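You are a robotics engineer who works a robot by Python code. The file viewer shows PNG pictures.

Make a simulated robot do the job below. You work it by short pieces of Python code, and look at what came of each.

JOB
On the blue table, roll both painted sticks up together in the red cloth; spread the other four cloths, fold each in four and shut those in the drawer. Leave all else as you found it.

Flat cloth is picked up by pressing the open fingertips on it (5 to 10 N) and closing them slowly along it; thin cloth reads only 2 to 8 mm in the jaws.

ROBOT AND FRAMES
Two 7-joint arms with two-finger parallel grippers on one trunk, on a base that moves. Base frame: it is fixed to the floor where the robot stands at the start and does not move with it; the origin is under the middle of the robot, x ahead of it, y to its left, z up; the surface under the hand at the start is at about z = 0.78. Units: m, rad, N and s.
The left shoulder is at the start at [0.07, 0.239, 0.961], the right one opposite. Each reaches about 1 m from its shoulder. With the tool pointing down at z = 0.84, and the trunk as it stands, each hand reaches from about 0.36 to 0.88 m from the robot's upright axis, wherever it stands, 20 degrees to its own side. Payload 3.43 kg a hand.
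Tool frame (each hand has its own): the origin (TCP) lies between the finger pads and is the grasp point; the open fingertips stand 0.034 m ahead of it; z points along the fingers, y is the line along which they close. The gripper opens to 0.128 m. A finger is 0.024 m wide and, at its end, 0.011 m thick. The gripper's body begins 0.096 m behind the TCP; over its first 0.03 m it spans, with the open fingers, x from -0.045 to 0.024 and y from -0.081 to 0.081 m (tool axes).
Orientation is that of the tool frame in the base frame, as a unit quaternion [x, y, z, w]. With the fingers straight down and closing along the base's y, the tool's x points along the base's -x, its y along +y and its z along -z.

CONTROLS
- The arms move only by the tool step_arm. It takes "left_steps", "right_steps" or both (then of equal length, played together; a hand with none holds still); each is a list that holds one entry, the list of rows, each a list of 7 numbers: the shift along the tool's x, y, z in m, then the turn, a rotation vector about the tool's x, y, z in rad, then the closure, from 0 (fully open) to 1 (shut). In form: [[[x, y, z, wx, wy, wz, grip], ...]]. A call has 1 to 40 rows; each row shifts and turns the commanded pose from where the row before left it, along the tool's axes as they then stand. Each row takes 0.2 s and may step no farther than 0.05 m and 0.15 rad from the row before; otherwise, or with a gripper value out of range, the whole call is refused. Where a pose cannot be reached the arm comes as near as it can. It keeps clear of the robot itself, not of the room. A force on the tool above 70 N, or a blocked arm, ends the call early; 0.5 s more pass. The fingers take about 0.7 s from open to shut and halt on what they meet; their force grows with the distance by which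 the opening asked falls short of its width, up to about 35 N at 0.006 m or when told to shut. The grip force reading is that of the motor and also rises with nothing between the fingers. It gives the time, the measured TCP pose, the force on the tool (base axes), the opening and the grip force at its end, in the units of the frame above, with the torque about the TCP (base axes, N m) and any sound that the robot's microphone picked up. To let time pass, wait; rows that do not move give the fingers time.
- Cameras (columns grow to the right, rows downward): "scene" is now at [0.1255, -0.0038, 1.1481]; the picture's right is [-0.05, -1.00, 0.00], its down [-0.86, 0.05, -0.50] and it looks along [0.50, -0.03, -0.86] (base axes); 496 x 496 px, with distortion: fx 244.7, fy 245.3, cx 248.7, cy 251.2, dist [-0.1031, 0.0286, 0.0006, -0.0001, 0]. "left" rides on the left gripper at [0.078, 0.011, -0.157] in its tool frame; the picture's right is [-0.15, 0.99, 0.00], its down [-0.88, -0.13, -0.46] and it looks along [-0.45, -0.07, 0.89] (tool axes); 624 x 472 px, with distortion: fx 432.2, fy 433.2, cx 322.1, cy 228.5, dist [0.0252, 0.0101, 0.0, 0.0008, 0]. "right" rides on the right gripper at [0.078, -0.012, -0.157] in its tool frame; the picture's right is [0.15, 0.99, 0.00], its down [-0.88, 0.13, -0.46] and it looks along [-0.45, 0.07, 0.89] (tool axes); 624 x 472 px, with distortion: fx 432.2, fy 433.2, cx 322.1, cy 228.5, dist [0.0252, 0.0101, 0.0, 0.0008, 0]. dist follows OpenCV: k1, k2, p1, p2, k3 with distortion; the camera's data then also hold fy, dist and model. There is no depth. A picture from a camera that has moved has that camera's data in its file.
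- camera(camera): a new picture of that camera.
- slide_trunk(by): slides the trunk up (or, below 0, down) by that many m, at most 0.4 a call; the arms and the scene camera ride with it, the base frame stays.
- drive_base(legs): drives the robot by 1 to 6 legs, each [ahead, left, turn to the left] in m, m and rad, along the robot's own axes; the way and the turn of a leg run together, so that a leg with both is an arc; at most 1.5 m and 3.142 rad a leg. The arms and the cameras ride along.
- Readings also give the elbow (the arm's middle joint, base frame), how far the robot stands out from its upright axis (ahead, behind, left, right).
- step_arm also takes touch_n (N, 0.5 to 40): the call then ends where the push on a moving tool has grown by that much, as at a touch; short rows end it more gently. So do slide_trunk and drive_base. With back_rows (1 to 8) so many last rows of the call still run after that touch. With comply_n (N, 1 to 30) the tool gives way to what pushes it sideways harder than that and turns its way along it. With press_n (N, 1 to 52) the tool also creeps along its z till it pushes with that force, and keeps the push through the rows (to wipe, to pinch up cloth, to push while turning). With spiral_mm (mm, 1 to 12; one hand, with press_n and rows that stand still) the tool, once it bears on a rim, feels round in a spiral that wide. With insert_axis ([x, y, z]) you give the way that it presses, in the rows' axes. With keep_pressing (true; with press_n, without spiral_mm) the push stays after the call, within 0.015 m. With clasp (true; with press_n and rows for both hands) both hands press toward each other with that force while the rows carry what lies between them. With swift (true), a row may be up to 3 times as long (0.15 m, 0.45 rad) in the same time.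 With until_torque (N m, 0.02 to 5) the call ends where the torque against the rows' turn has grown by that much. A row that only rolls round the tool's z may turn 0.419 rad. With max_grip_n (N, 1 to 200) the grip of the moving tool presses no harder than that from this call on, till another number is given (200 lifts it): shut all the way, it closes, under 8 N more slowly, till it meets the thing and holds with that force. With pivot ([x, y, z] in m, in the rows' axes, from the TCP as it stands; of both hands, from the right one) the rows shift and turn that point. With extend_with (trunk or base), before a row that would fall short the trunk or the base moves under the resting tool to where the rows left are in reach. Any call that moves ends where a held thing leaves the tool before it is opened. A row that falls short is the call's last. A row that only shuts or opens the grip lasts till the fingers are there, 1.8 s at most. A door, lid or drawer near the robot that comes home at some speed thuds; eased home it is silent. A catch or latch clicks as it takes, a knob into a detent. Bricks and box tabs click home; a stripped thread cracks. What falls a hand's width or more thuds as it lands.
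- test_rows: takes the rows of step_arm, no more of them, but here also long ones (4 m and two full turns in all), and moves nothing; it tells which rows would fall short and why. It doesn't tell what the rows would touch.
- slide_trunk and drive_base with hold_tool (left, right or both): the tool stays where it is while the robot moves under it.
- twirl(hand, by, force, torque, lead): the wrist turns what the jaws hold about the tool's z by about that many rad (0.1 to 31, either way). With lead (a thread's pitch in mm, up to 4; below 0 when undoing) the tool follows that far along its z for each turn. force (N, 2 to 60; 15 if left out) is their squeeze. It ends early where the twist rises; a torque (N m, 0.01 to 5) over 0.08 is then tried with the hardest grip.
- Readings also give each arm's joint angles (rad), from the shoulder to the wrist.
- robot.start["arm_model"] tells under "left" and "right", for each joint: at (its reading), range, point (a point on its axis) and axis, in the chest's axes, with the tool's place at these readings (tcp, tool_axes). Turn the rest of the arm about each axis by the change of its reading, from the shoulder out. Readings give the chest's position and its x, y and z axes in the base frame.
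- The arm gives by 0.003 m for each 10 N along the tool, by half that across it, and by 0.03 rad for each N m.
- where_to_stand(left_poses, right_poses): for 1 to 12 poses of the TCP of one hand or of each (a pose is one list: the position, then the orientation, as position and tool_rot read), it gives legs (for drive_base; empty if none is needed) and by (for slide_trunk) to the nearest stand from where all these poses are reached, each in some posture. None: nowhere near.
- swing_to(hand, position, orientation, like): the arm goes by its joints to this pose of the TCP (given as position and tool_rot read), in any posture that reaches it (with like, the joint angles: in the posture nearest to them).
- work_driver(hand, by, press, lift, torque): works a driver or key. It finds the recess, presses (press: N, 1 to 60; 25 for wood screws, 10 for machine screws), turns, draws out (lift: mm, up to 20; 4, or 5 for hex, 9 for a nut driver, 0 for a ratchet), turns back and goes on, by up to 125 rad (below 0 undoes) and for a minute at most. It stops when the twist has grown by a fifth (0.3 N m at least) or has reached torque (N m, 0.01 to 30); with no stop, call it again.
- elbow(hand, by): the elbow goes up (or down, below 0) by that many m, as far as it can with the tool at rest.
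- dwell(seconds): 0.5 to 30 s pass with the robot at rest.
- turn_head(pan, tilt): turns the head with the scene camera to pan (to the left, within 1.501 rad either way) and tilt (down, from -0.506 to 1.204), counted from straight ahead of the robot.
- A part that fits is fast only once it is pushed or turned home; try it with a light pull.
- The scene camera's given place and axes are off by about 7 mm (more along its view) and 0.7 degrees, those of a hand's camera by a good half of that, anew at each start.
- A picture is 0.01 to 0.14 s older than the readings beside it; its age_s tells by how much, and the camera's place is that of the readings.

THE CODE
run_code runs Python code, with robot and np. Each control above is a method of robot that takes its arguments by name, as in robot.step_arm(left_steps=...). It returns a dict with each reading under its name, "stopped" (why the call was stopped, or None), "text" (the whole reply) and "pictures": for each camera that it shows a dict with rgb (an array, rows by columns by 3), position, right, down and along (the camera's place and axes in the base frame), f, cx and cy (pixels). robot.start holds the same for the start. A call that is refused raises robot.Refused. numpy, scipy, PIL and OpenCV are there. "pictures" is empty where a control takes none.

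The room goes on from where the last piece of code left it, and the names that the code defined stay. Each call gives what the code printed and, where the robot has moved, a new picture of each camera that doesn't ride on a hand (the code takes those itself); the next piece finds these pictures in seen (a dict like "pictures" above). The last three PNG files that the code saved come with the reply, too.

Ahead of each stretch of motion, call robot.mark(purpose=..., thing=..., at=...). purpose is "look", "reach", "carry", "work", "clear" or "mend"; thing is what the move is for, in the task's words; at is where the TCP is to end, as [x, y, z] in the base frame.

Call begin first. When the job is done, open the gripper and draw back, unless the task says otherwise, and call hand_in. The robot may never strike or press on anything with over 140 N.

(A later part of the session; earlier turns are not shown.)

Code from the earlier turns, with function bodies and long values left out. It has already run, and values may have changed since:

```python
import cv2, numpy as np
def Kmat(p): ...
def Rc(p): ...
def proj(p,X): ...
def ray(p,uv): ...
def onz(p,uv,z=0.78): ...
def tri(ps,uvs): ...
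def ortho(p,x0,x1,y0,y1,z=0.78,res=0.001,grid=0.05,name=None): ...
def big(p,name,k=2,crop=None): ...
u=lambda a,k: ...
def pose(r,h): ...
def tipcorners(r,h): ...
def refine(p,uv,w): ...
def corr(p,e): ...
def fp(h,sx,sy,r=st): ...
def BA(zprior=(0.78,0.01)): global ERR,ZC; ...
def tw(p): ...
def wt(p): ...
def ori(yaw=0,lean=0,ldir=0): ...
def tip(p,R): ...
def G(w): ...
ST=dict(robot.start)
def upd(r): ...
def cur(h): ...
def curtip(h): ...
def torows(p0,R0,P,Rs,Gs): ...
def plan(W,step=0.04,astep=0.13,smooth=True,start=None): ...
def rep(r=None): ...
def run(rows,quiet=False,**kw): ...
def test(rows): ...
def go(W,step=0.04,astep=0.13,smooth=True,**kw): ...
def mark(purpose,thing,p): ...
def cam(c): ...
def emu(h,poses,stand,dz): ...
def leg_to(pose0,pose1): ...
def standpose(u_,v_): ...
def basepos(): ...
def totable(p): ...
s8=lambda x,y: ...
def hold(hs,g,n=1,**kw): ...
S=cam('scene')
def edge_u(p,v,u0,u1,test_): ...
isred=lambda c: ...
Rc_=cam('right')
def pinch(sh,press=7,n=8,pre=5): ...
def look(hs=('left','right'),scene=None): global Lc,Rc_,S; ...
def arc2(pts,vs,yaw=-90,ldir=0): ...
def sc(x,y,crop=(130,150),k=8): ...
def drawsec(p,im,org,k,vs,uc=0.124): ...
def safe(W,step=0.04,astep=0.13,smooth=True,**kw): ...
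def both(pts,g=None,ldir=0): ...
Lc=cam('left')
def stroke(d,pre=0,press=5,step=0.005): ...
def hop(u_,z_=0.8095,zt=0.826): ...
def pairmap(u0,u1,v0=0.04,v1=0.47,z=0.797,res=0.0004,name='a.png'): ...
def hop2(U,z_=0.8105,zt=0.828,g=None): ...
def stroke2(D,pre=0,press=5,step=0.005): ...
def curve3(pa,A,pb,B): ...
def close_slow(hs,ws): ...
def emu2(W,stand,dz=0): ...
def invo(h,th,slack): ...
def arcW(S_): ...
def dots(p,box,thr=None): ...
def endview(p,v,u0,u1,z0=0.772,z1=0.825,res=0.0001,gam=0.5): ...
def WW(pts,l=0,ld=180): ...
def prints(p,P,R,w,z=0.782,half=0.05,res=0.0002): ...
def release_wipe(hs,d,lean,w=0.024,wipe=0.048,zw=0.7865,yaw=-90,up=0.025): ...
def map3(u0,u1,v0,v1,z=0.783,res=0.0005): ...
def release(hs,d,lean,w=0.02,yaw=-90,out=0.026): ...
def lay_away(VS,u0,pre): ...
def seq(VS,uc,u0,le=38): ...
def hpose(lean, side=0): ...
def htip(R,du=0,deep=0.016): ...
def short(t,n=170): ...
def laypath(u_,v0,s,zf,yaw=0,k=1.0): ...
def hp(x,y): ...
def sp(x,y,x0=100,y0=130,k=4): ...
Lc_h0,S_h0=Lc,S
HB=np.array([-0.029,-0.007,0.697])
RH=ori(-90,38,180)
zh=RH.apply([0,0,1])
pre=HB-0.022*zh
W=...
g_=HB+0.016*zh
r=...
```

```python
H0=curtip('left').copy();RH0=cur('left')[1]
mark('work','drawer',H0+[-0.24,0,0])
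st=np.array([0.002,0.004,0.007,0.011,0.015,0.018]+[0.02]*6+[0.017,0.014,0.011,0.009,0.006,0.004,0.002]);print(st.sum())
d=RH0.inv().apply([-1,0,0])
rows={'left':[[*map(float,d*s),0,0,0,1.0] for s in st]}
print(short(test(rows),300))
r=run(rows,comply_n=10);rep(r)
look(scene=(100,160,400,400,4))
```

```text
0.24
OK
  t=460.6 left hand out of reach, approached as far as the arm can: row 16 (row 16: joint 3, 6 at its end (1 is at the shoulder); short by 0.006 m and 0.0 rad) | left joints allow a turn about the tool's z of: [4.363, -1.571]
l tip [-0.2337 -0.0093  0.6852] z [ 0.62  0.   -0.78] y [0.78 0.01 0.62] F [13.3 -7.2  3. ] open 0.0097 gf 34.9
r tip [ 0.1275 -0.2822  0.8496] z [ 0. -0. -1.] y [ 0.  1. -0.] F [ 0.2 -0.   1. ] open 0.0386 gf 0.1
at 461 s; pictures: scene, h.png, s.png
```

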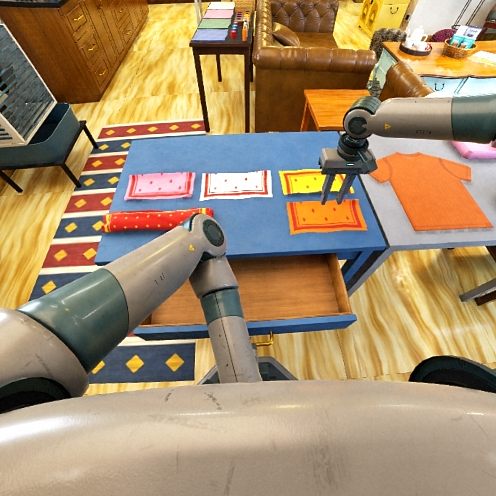

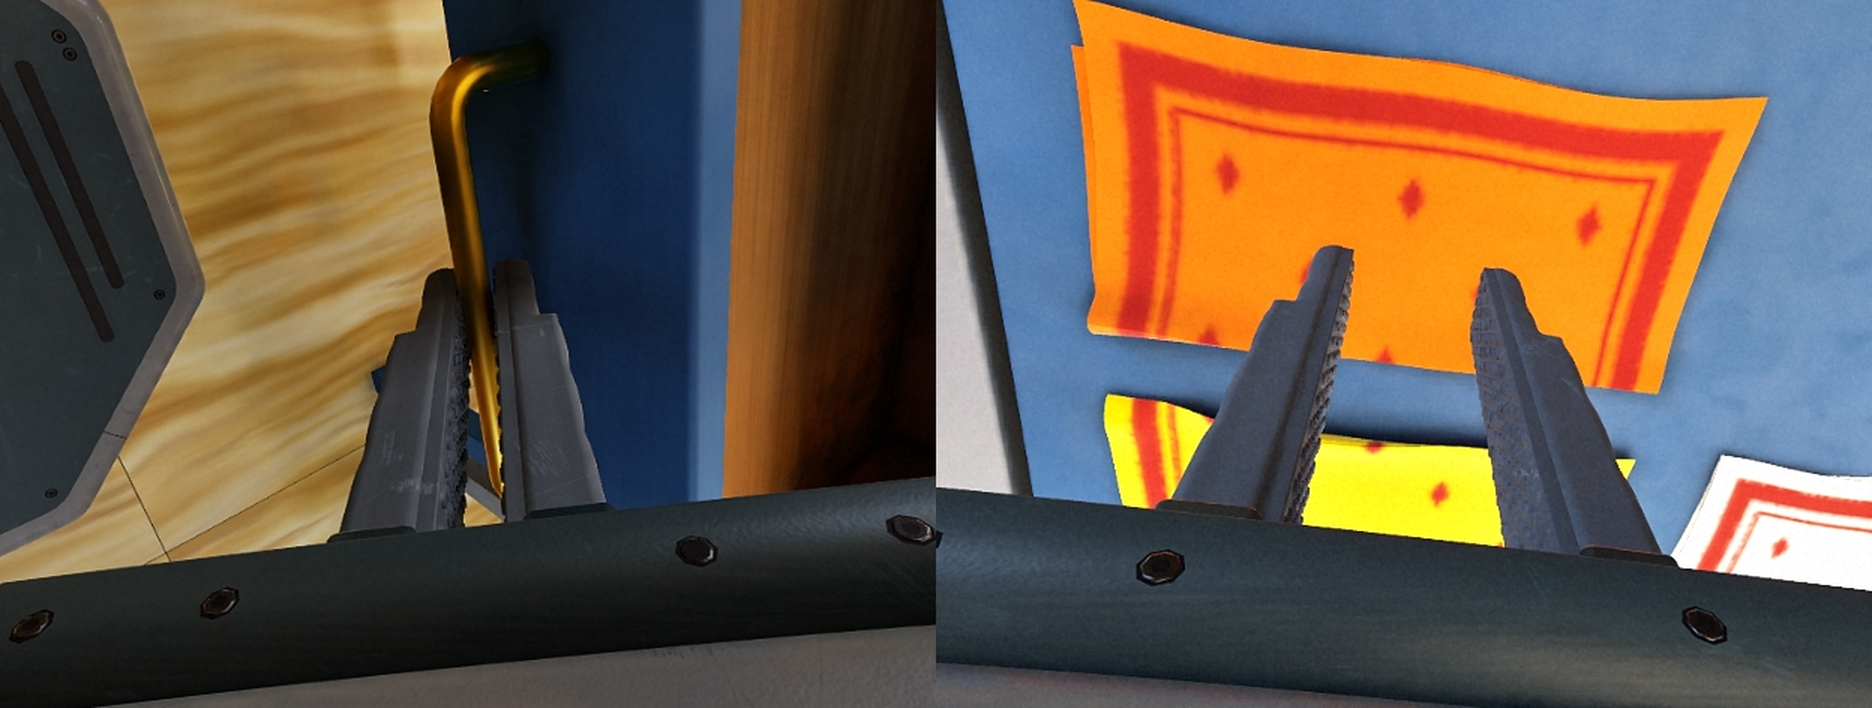

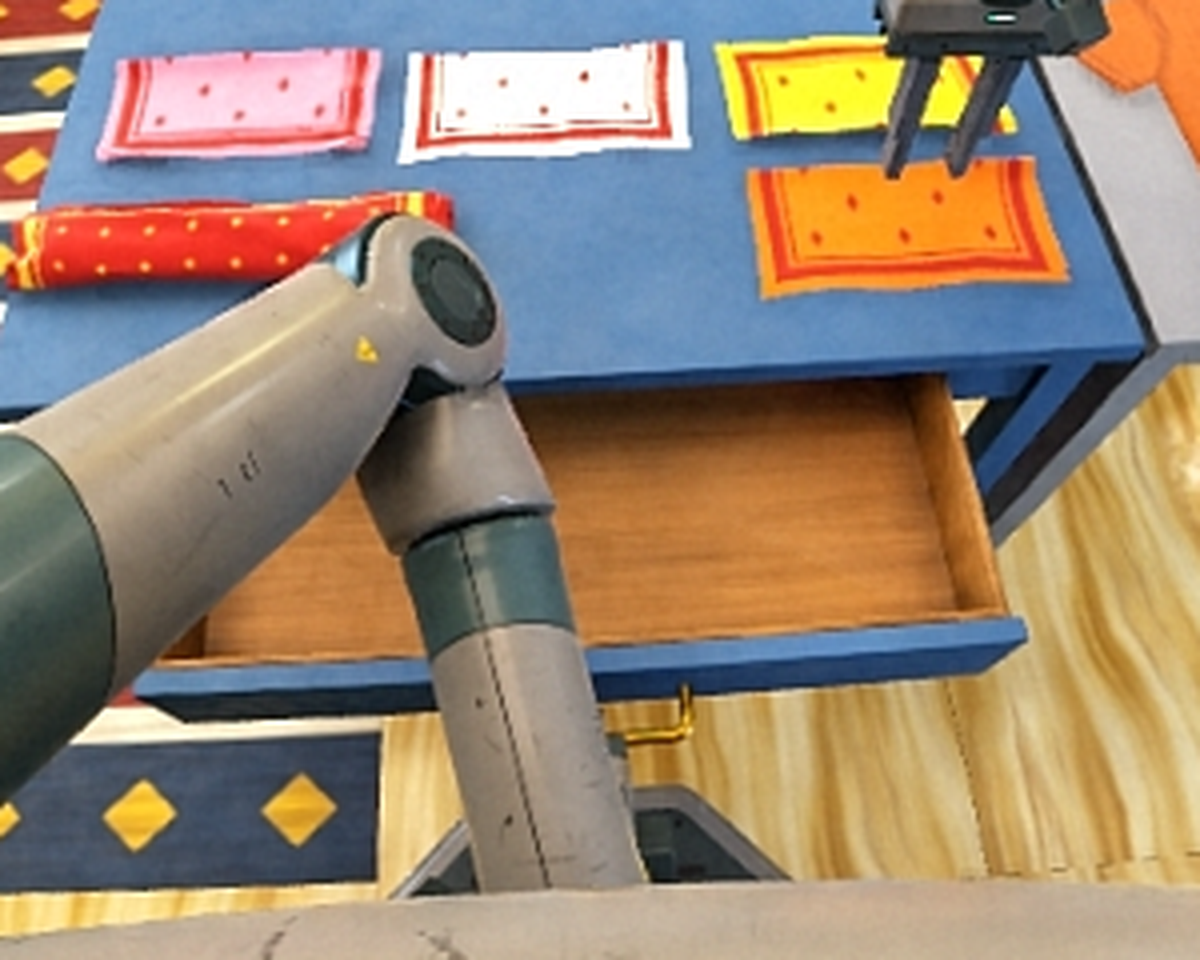

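```python
e=curtip('left');R0=cur('left')[1];bar=e-R0.apply([0,0,0.0165])
R1=ori(-90,20,180);b1=bar+[-0.036,-0.001,0]
mark('work','drawer',b1+R1.apply([0,0,0.0165]))
Rm=ori(-90,29,180);bm=bar+[-0.012,-0.0008,0]
W={'left':[(bm+Rm.apply([0,0,0.0165]),Rm,1.0),(b1+R1.apply([0,0,0.0165]),R1,1.0)]}
r=safe(W,0.007,0.06)
look(scene=(100,160,400,400,4))
```

```text
l tip [-0.2757 -0.0099  0.6839] z [ 0.35 -0.01 -0.94] y [0.94 0.01 0.35] F [12.9 -6.5  5.2] open 0.0099 gf 34.7
r tip [ 0.1274 -0.2826  0.8496] z [ 0. -0. -1.] y [ 0.  1. -0.] F [ 0.3 -0.   1. ] open 0.0386 gf 0.0
t=463.0
at 463 s; pictures: scene, h.png, s.png
```

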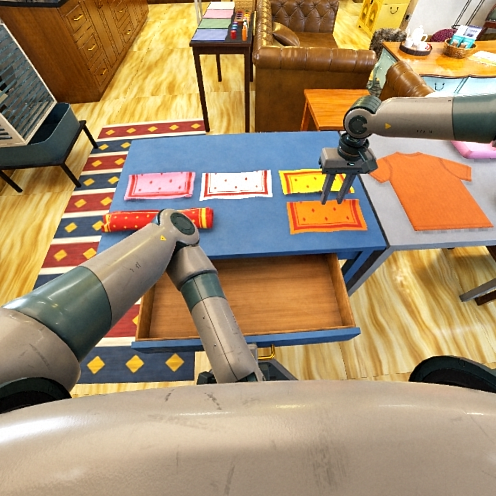

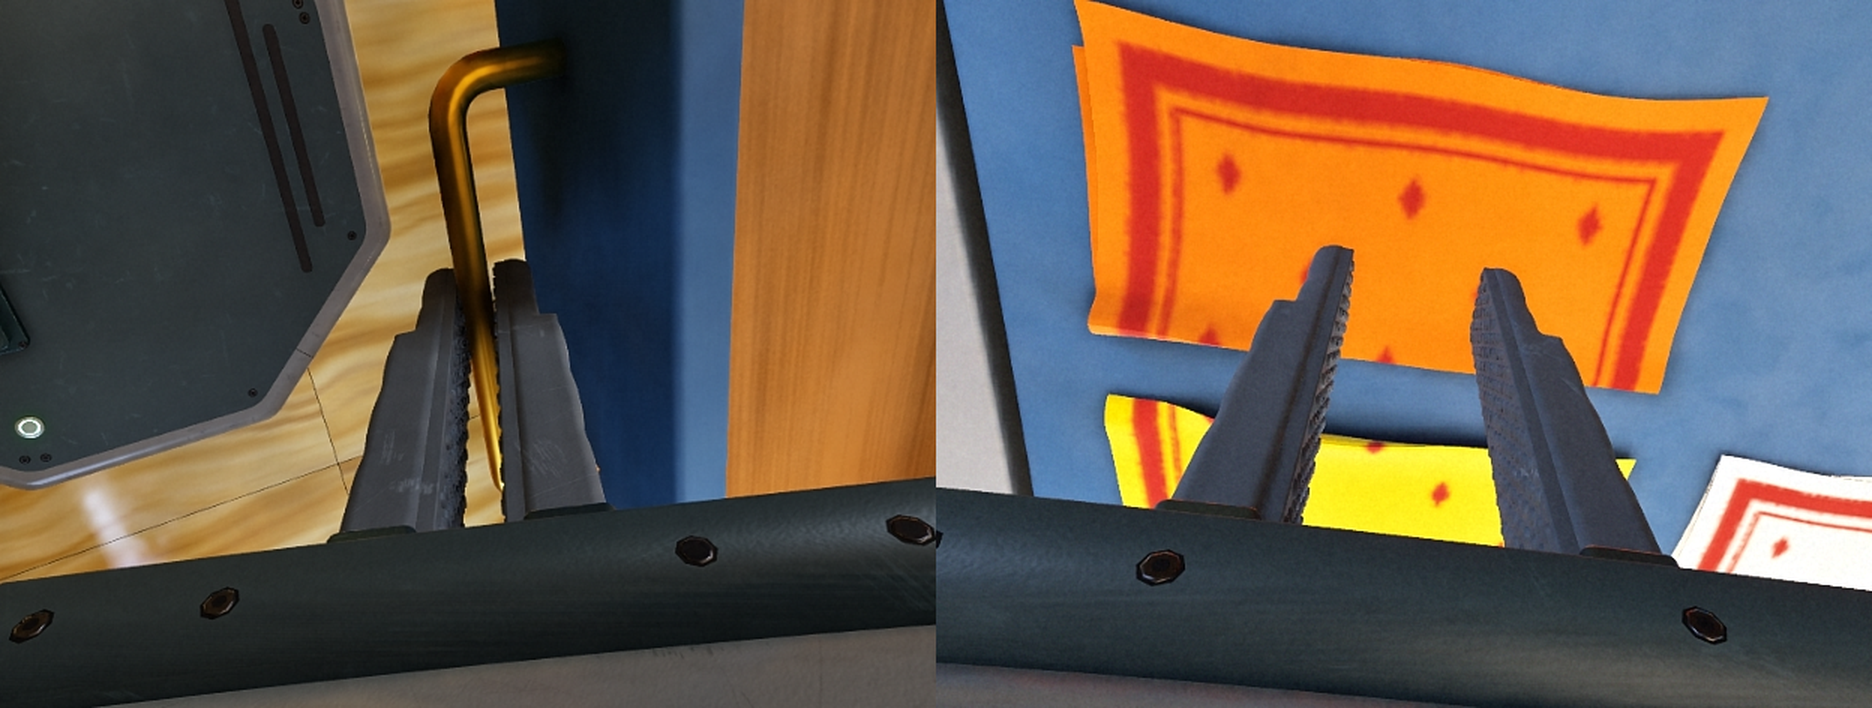

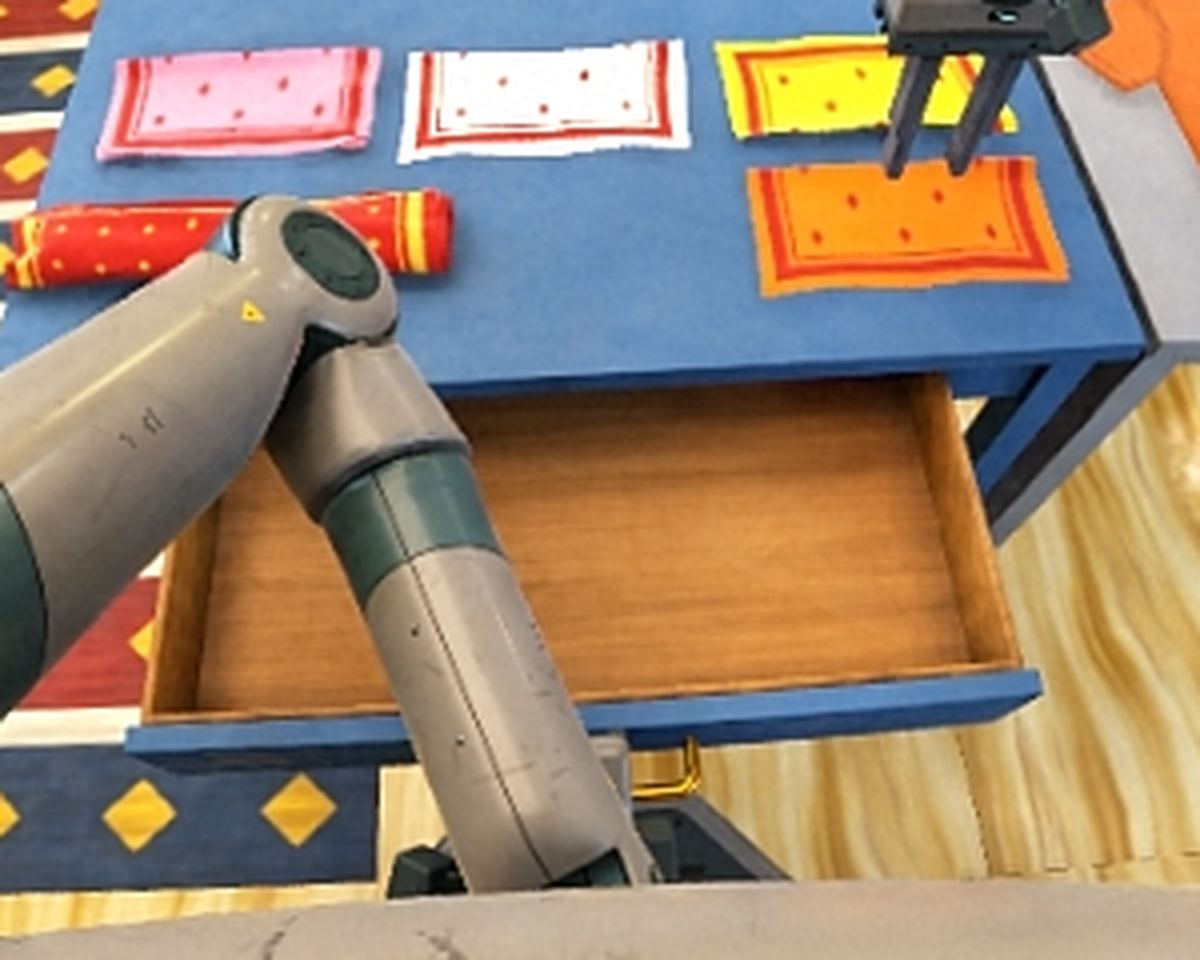

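```python
H1=curtip('left').copy();RH1=cur('left')[1]
mark('clear','drawer',[-0.287,-0.009,0.775])
e=H1
W={'left':[(e+[-0.001,0,0.0005],RH1,G(0.024)),(e+[-0.0115,0,0.028],ori(-90,17,180),G(0.024)),([-0.289,-0.005,0.772],ori(-90,4,180),G(0.028)),([-0.235,0.0,0.805],ori(-85,0,180),G(0.032)),([-0.02,0.0,0.86],ori(-45),G(0.04)),([0.283,0.005,0.85],ori(0),G(0.04))]}
rows=plan(W,[0.0006,0.014,0.025,0.035,0.045,0.045]);print(len(rows['left']),short(test(rows),400))
```

```text
23 left hand would fall short: row 5, 6, 7, 8, 9, 10, 11, 12, 13, 14, 15, 16, 17, 18, 19, 20, 21 (row 5: the arm would meet the robot's body; short by 0.007 m and 0.017 rad; another posture of the arm reaches the last pose; with extend_with the robot looks for a place from which the rows are in reach)
at 463 s; pictures: scene
```

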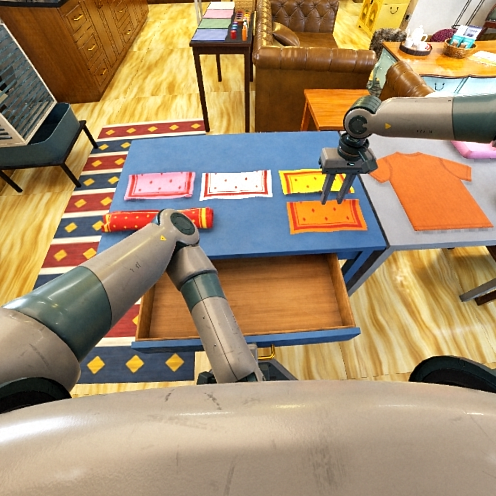

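```python
print(np.round(wt(ST['chest_position']) if 'chest_position' in ST else 0,3),[k for k in ST if 'chest' in k or 'trunk' in k])
cands={}
for nm,mid in {'A':[([-0.281,-0.009,0.708],8),([-0.289,-0.006,0.735],-3),([-0.287,0.0,0.772],-14),([-0.235,0.0,0.80],-10)],
               'B':[([-0.281,-0.009,0.708],4),([-0.292,-0.006,0.73],-8),([-0.287,0.0,0.772],-22),([-0.235,0.0,0.80],-14)]}.items():
    W={'left':[(e+[-0.001,0,0.0005],RH1,G(0.022))]+[(p,ori(-90,l,180),G(0.022)) for p,l in mid]+[([-0.02,0.0,0.86],ori(-45),G(0.04)),([0.283,0.005,0.85],ori(0),G(0.04))]}
    rows=plan(W,[0.0006,0.014,0.02,0.025,0.035,0.045,0.045]);print(nm,len(rows['left']),short(test(rows),400));cands[nm]=W
# the drawer front's top edge, from the left camera and the scene camera
for p_,uv in [(S,sp(1040,690,100,160)),(S,sp(128,755,100,160)),(S,sp(1038,670,100,160)),(S,sp(1020,667,100,160)),(S,sp(143,722,100,160)),(Lc,hp(673,100)),(Lc,hp(675,450)),(Lc,hp(740,100)),(Lc,hp(727,450))]:
    print([np.round(onz(p_,uv,z),3) for z in (0.745,0.755)])
```

```text
0 ['trunk travel left (down, up)', 'chest position', 'chest axes']
A 24 OK
B 25 OK
[array([[-0.241, -0.313,  0.745]]), array([[-0.243, -0.308,  0.755]])]
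[array([[-0.251,  0.291,  0.745]]), array([[-0.253,  0.286,  0.755]])]
[array([[-0.228, -0.315,  0.745]]), array([[-0.23 , -0.31 ,  0.755]])]
[array([[-0.225, -0.303,  0.745]]), array([[-0.227, -0.299,  0.755]])]
[array([[-0.231,  0.284,  0.745]]), array([[-0.233,  0.28 ,  0.755]])]
[array([[-0.246,  0.05 ,  0.745]]), array([[-0.253,  0.052,  0.755]])]
[array([[-0.245, -0.043,  0.745]]), array([[-0.252, -0.033,  0.755]])]
[array([[-0.228,  0.047,  0.745]]), array([[-0.237,  0.049,  0.755]])]
[array([[-0.227, -0.049,  0.745]]), array([[-0.236, -0.039,  0.755]])]
at 463 s; pictures: scene
```

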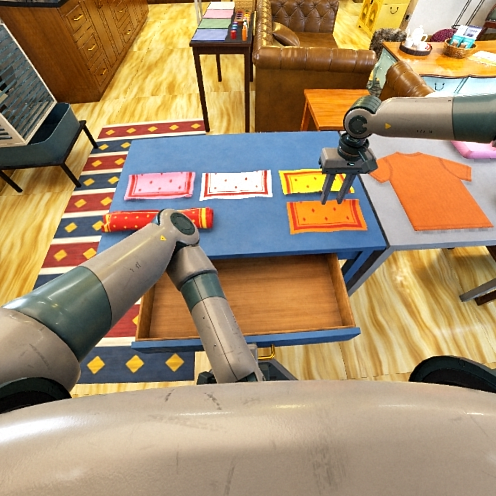

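```python
W=cands['A']
mark('reach','white cloth',[0.283,0.005,0.85])
safe(W,[0.0006,0.014,0.02,0.025,0.035,0.045,0.045])
look(scene=(100,160,400,400,4))
map3(0.03,0.40,-0.45,0.17,0.783,0.0008)
```

```text
l tip [ 0.2809 -0.0032  0.8369] z [-0.02  0.02 -1.  ] y [0.02 1.   0.02] F [-0.3 -0.1  0.7] open 0.0403 gf 0.1
r tip [ 0.1271 -0.2821  0.85  ] z [ 0. -0. -1.] y [ 0.  1. -0.] F [ 0.2 -0.7  0.2] open 0.0386 gf 0.0
t=470.6
at 471 s; pictures: scene, h.png, s.png
```

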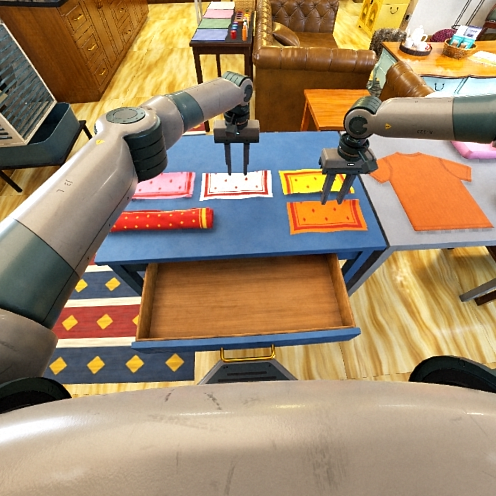

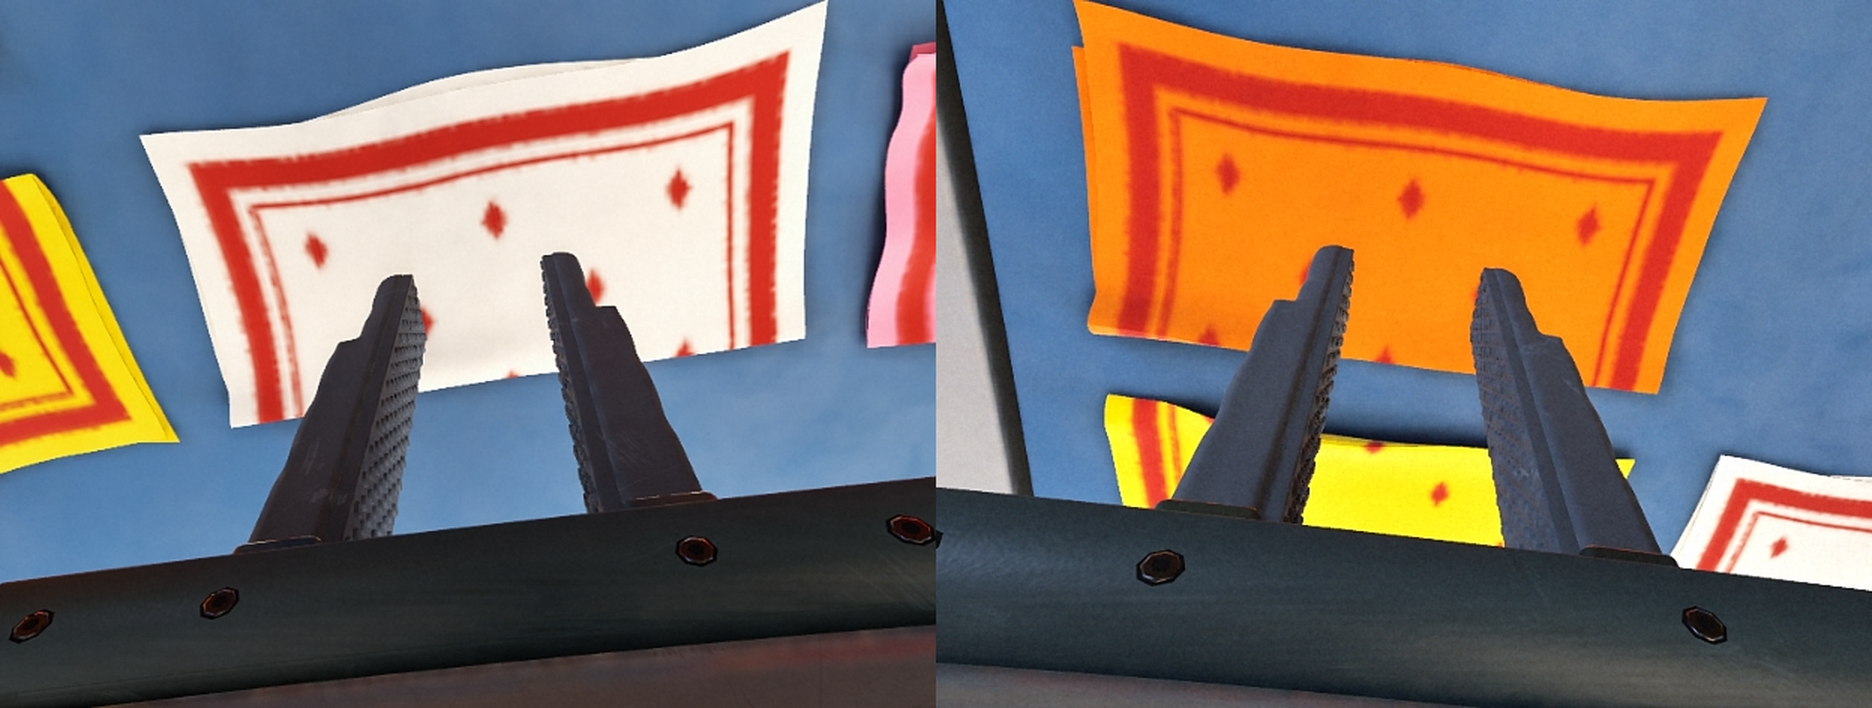

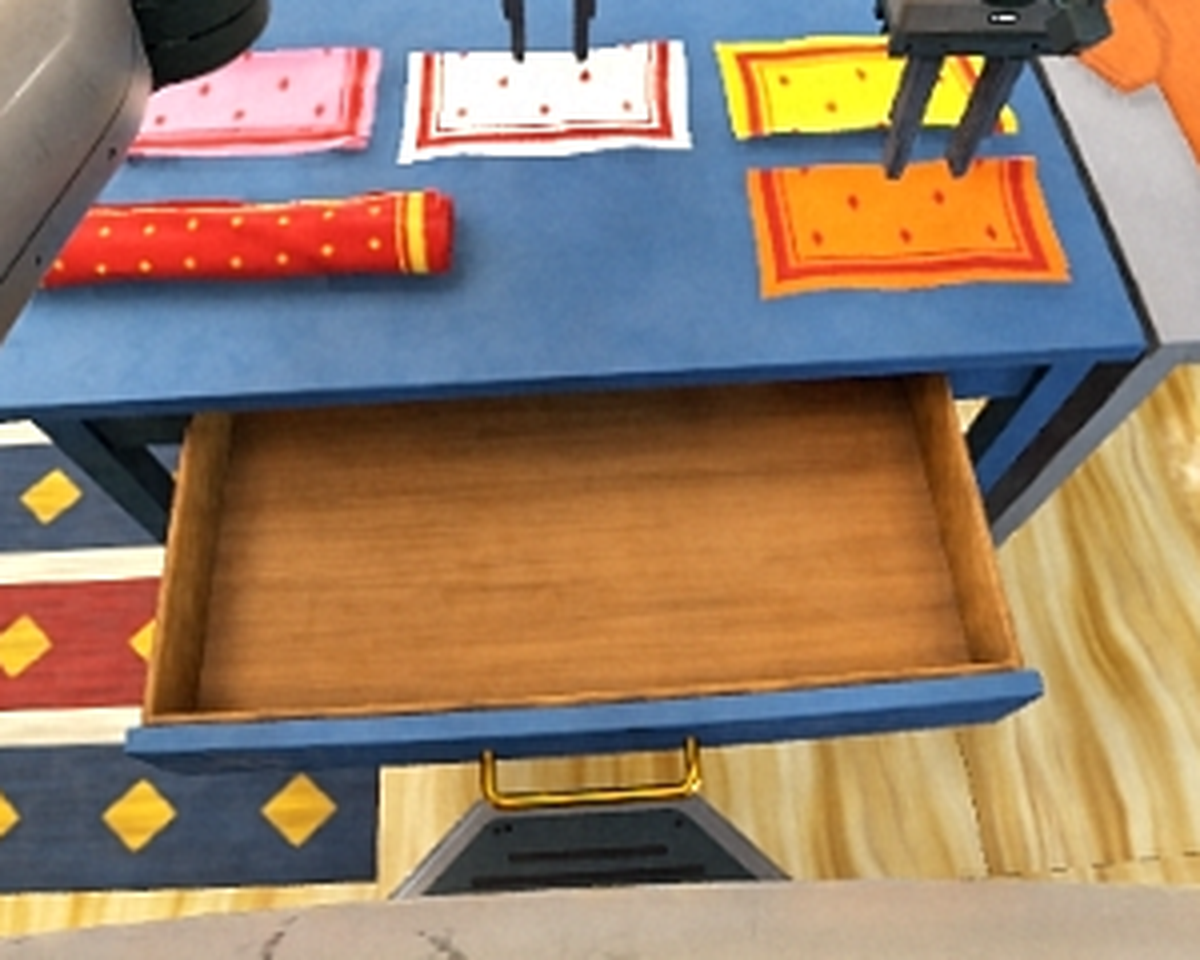

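```python
f=lambda p,uv,z:np.round(onz(p,uv,z)[0],4)
for z in (0.74,):
    print('wall tops',[f(S,sp(*q,100,160),z) for q in [(940,378),(1012,660),(200,416),(153,712)]])
for z in (0.64,0.65,0.66,0.67):
    print(z,[f(S,sp(*q,100,160),z)[:2] for q in [(906,385),(968,655),(231,416),(198,705)]])
print('white',[f(Lc,hp(*q),0.783)[:2] for q in [(140,135),(828,0),(805,338),(231,427),(490,68),(494,218),(512,375)]])
print('orange',[f(Rc_,hp(q[0]-936,q[1]),0.783)[:2] for q in [(1073,-3),(1767,98),(1659,393),(1088,330),(1420,62),(1411,198),(1386,360),(1072,47)]])
big(S,'s.png',5,(120,240,380,370))
map3(0.03,0.40,-0.45,0.17,0.783,0.001)
```

```text
wall tops [array([ 0.0044, -0.2998,  0.74  ]), array([-0.218 , -0.3006,  0.74  ]), array([0.0008, 0.281 , 0.74  ]), array([-0.2228,  0.2814,  0.74  ])]
0.64 [array([ 0.0542, -0.3105]), array([-0.1896, -0.3101]), array([0.0542, 0.2963]), array([-0.1973,  0.2902])]
0.65 [array([ 0.0488, -0.3066]), array([-0.1919, -0.3061]), array([0.0488, 0.2923]), array([-0.1995,  0.2863])]
0.66 [array([ 0.0433, -0.3026]), array([-0.1942, -0.3022]), array([0.0433, 0.2883]), array([-0.2017,  0.2824])]
0.67 [array([ 0.0378, -0.2986]), array([-0.1964, -0.2982]), array([0.0378, 0.2843]), array([-0.2038,  0.2784])]
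white [array([ 0.2182, -0.1179]), array([0.2158, 0.128 ]), array([0.3445, 0.1274]), array([ 0.3443, -0.1276]), array([0.2167, 0.0116]), array([0.27  , 0.0045]), array([0.3403, 0.0013])]
orange [array([ 0.0637, -0.4087]), array([ 0.061 , -0.1613]), array([ 0.1881, -0.1608]), array([ 0.1922, -0.4158]), array([ 0.0662, -0.2886]), array([ 0.1151, -0.2851]), array([ 0.1887, -0.2863]), array([ 0.0795, -0.4109])]
at 471 s; pictures: s.png, a.png
```

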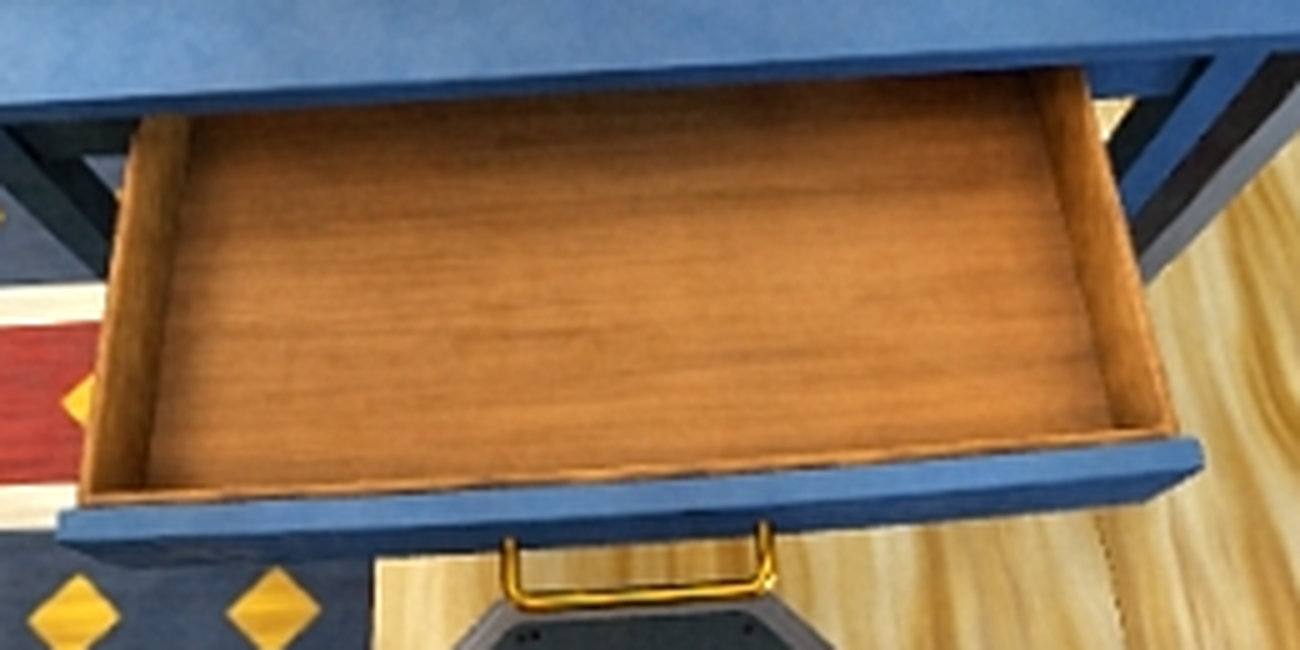

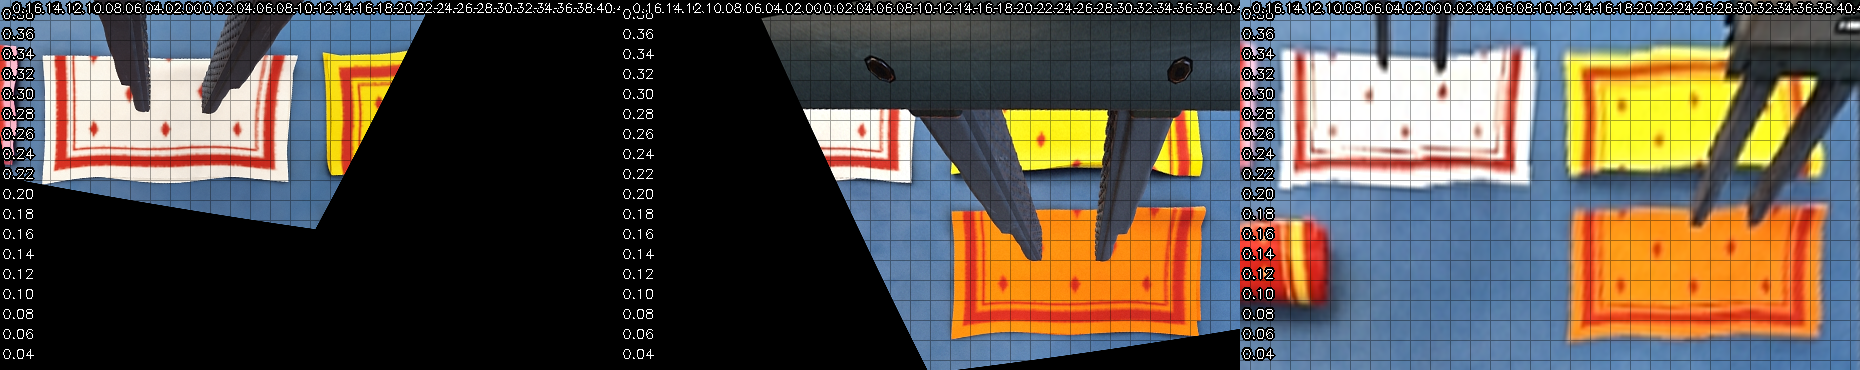

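```python
mark('reach','orange cloth',[0.127,-0.286,0.782])
safe({'right':[([0.127,-0.286,0.80],ori(0),G(0.04)),([0.127,-0.286,0.7845],ori(0),G(0.04))]},[0.025,0.009])
mark('work','orange cloth',[0.127,-0.286,0.782])
pinch({'right':[0,0,0]},pre=3,n=9,press=8)
look(scene=(270,150,400,260,8))
```

```text
l tip [ 0.281  -0.0032  0.837 ] z [-0.02  0.02 -1.  ] y [0.02 1.   0.02] F [-0.4 -0.3  0.5] open 0.0403 gf 0.0
r tip [ 0.1273 -0.2863  0.7845] z [-0.  0. -1.] y [-0.  1.  0.] F [-0.1 -0.3  0.4] open 0.0386 gf 0.0
t=472.1
  t=477.0 right joints allow a turn about the tool's z of: [5.236, -0.698]
l tip [ 0.2806 -0.0028  0.8377] z [-0.02  0.02 -1.  ] y [0.02 1.   0.02] F [ 0.2 -0.1  0.2] open 0.0403 gf 0.0
r tip [ 0.1276 -0.2858  0.7816] z [ 0.  0. -1.] y [-0.  1.  0.] F [0.1 0.2 7.8] open 0.0018 gf 35.2
at 477 s; pictures: scene, h.png, s.png
```

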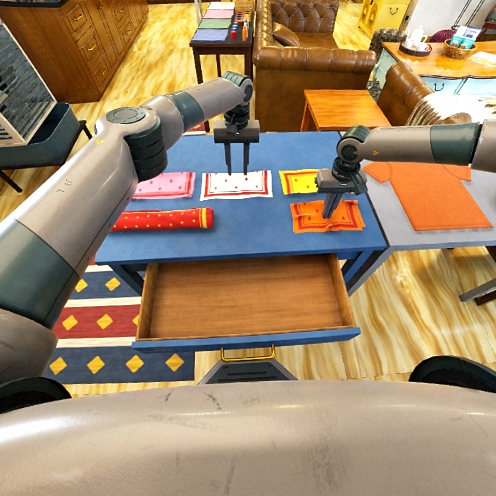

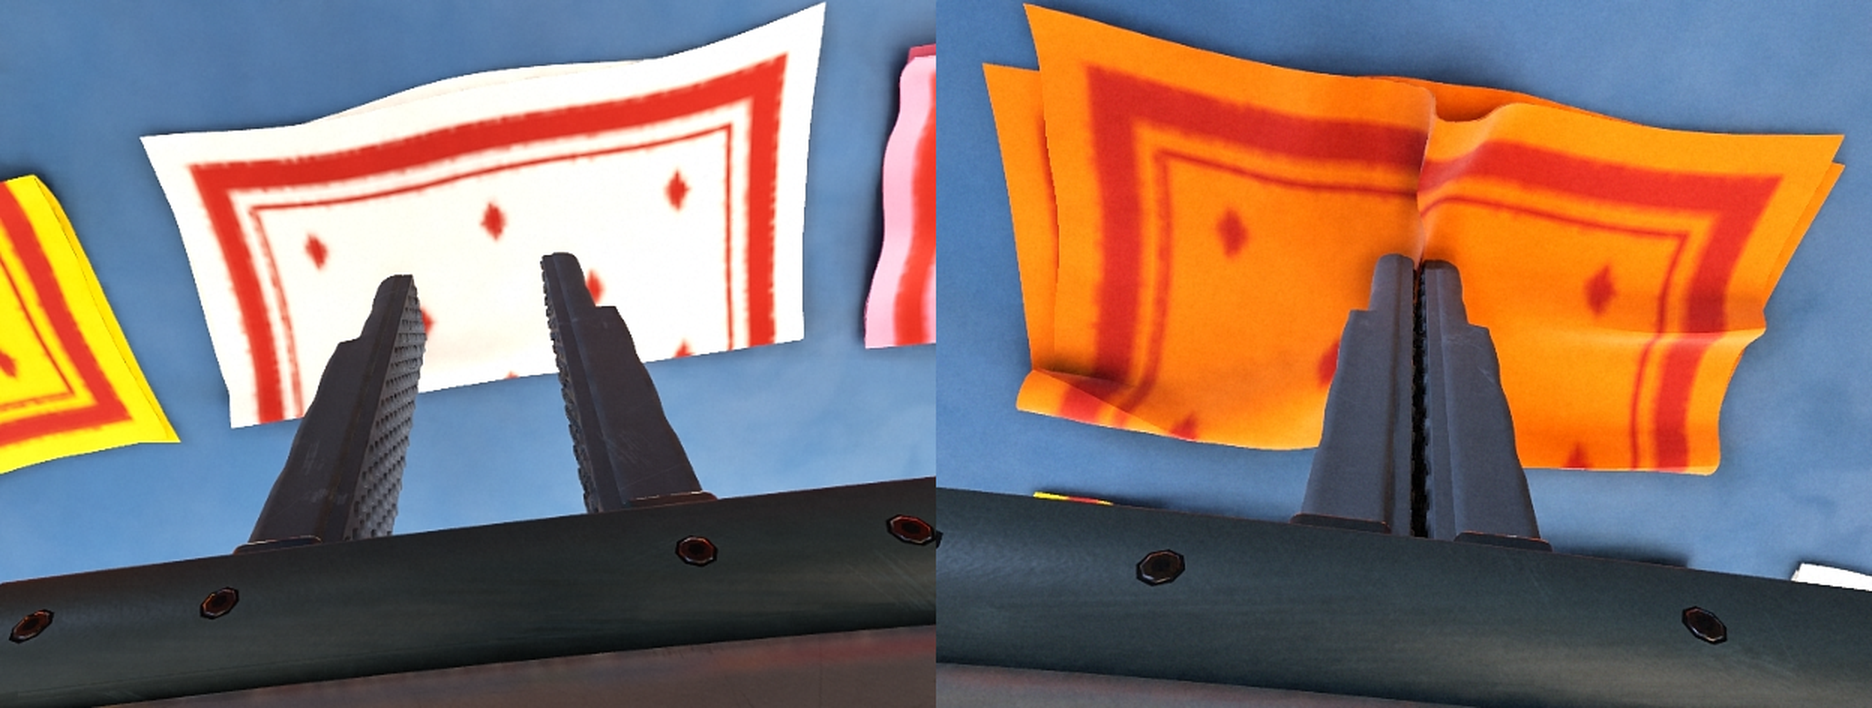

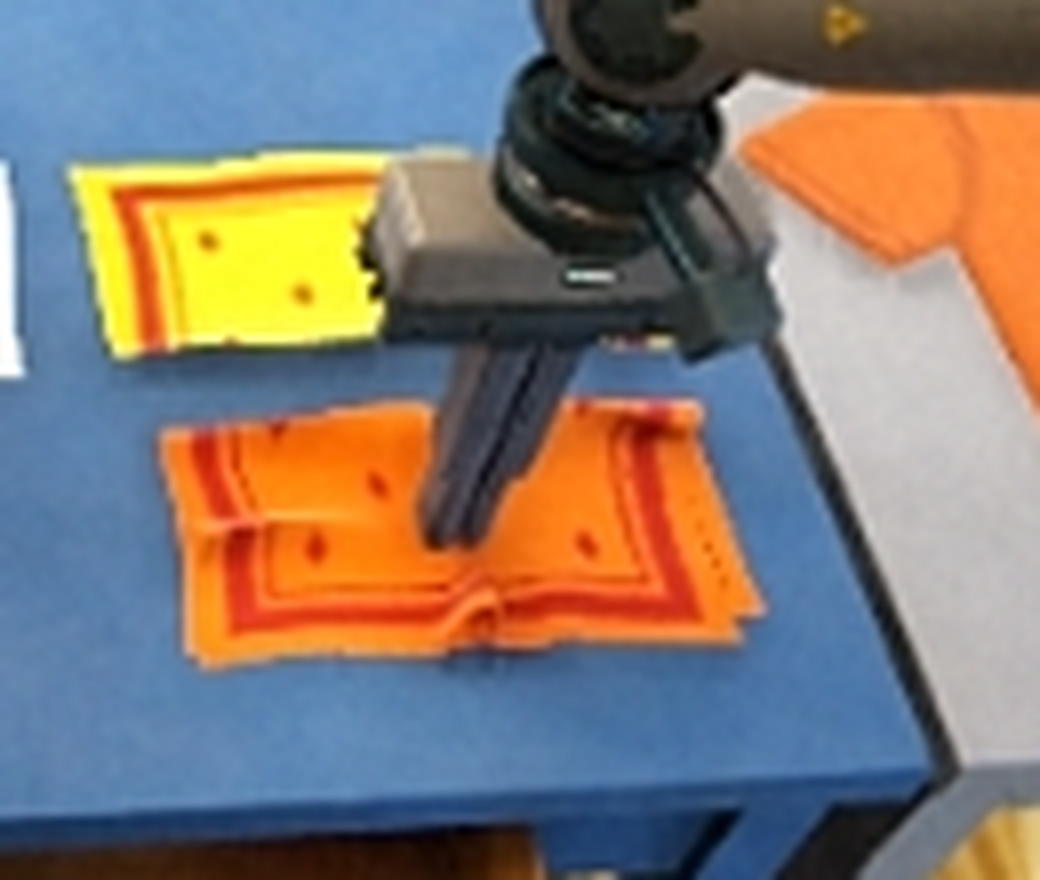

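```python
print('top',[f(Rc_,hp(q[0]-936,q[1]),0.783)[:2] for q in [(1023,3),(1844,136),(1716,474),(1018,406)]])
print('low',[f(Rc_,hp(q[0]-936,q[1]),0.7815)[:2] for q in [(982,63),(1845,165),(1030,368)]])
big(Rc_,'a.png',5,(220,20,460,230))
ortho(Rc_,0.04,0.22,-0.43,-0.14,0.783,0.00025,0.02,'b.png')
```

```text
top [array([ 0.0642, -0.3933]), array([ 0.0644, -0.176 ]), array([ 0.1806, -0.169 ]), array([ 0.1867, -0.4107])]
low [array([ 0.0802, -0.4064]), array([ 0.0719, -0.1712]), array([ 0.1722, -0.406 ])]
at 477 s; pictures: a.png, b.png
```

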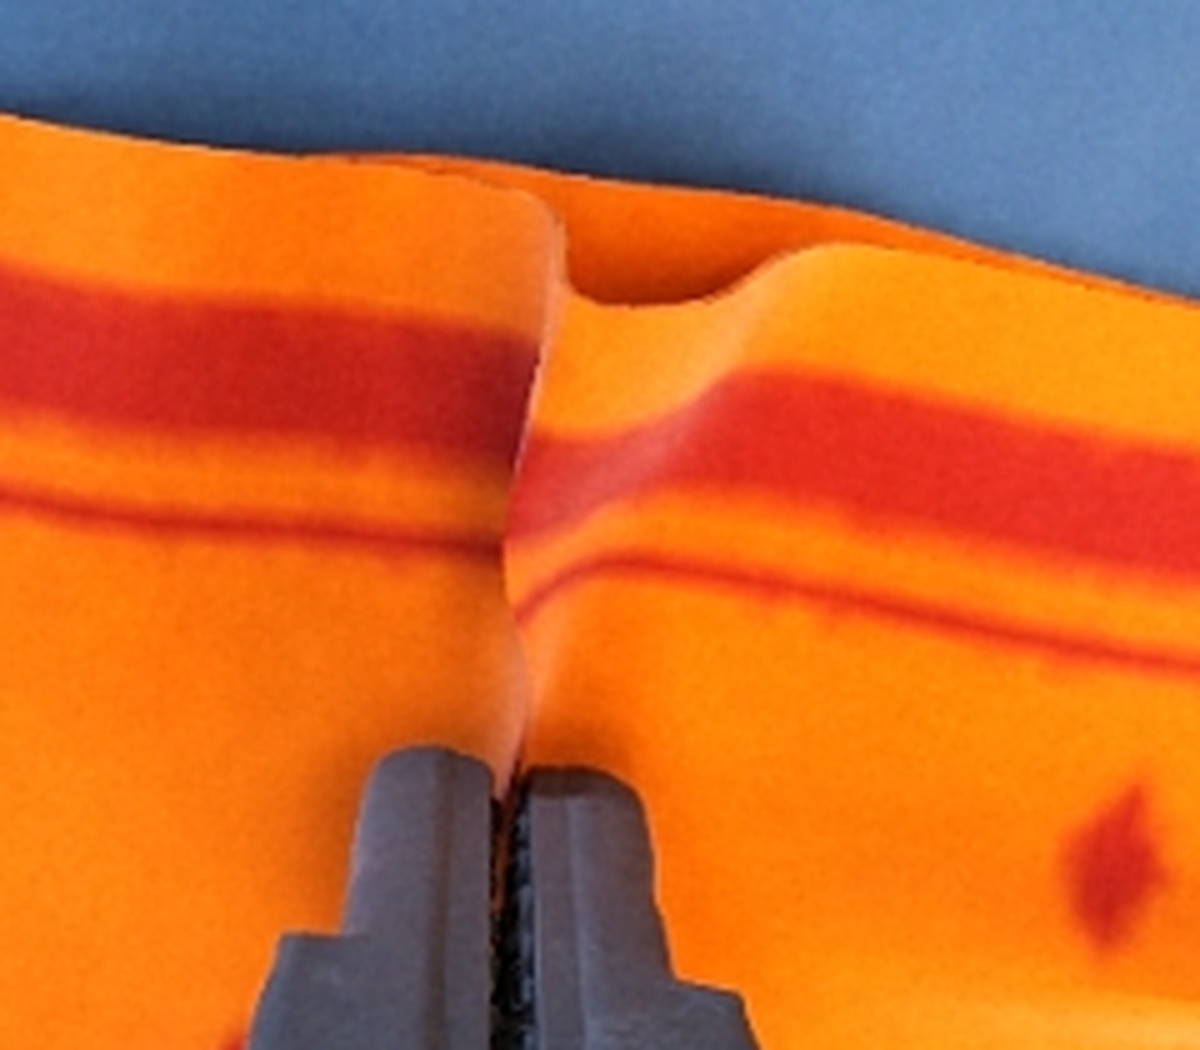

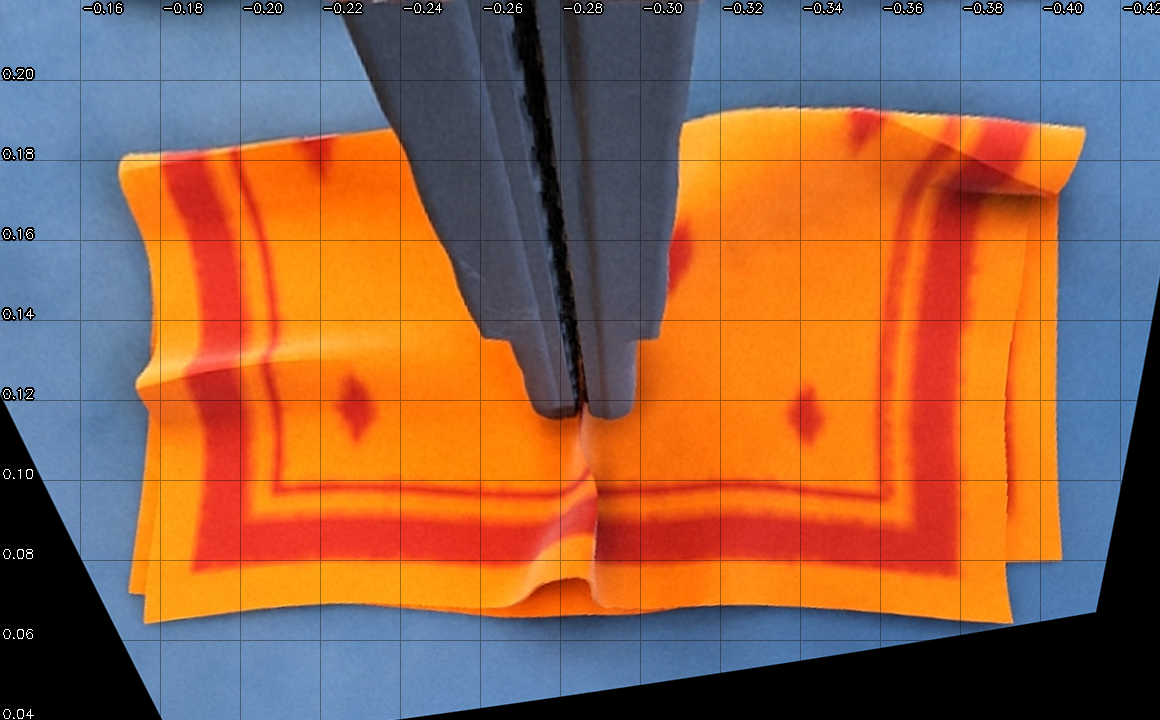

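```python
mark('work','orange cloth',[0.127,-0.286,0.803])
safe({'right':[([0.1276,-0.286,0.805],ori(0),None)]},0.008)
look(scene=(270,150,400,260,8))
print('low',[f(Rc_,hp(q[0]-936,q[1]),0.7815)[:2] for q in [(982,63)]])
ortho(Rc_,0.04,0.22,-0.43,-0.14,0.782,0.00025,0.02,'b.png')
```

```text
l tip [ 0.281  -0.0032  0.8374] z [-0.02  0.02 -1.  ] y [0.02 1.   0.02] F [-0.2  0.2  0.7] open 0.0403 gf 0.0
r tip [ 0.127  -0.2865  0.8012] z [-0.01 -0.   -1.  ] y [-0.  1. -0.] F [0.5 0.3 0.2] open 0.0018 gf 34.9
t=478.4
low [array([ 0.0829, -0.4196])]
at 478 s; pictures: scene, h.png, s.png, b.png
```

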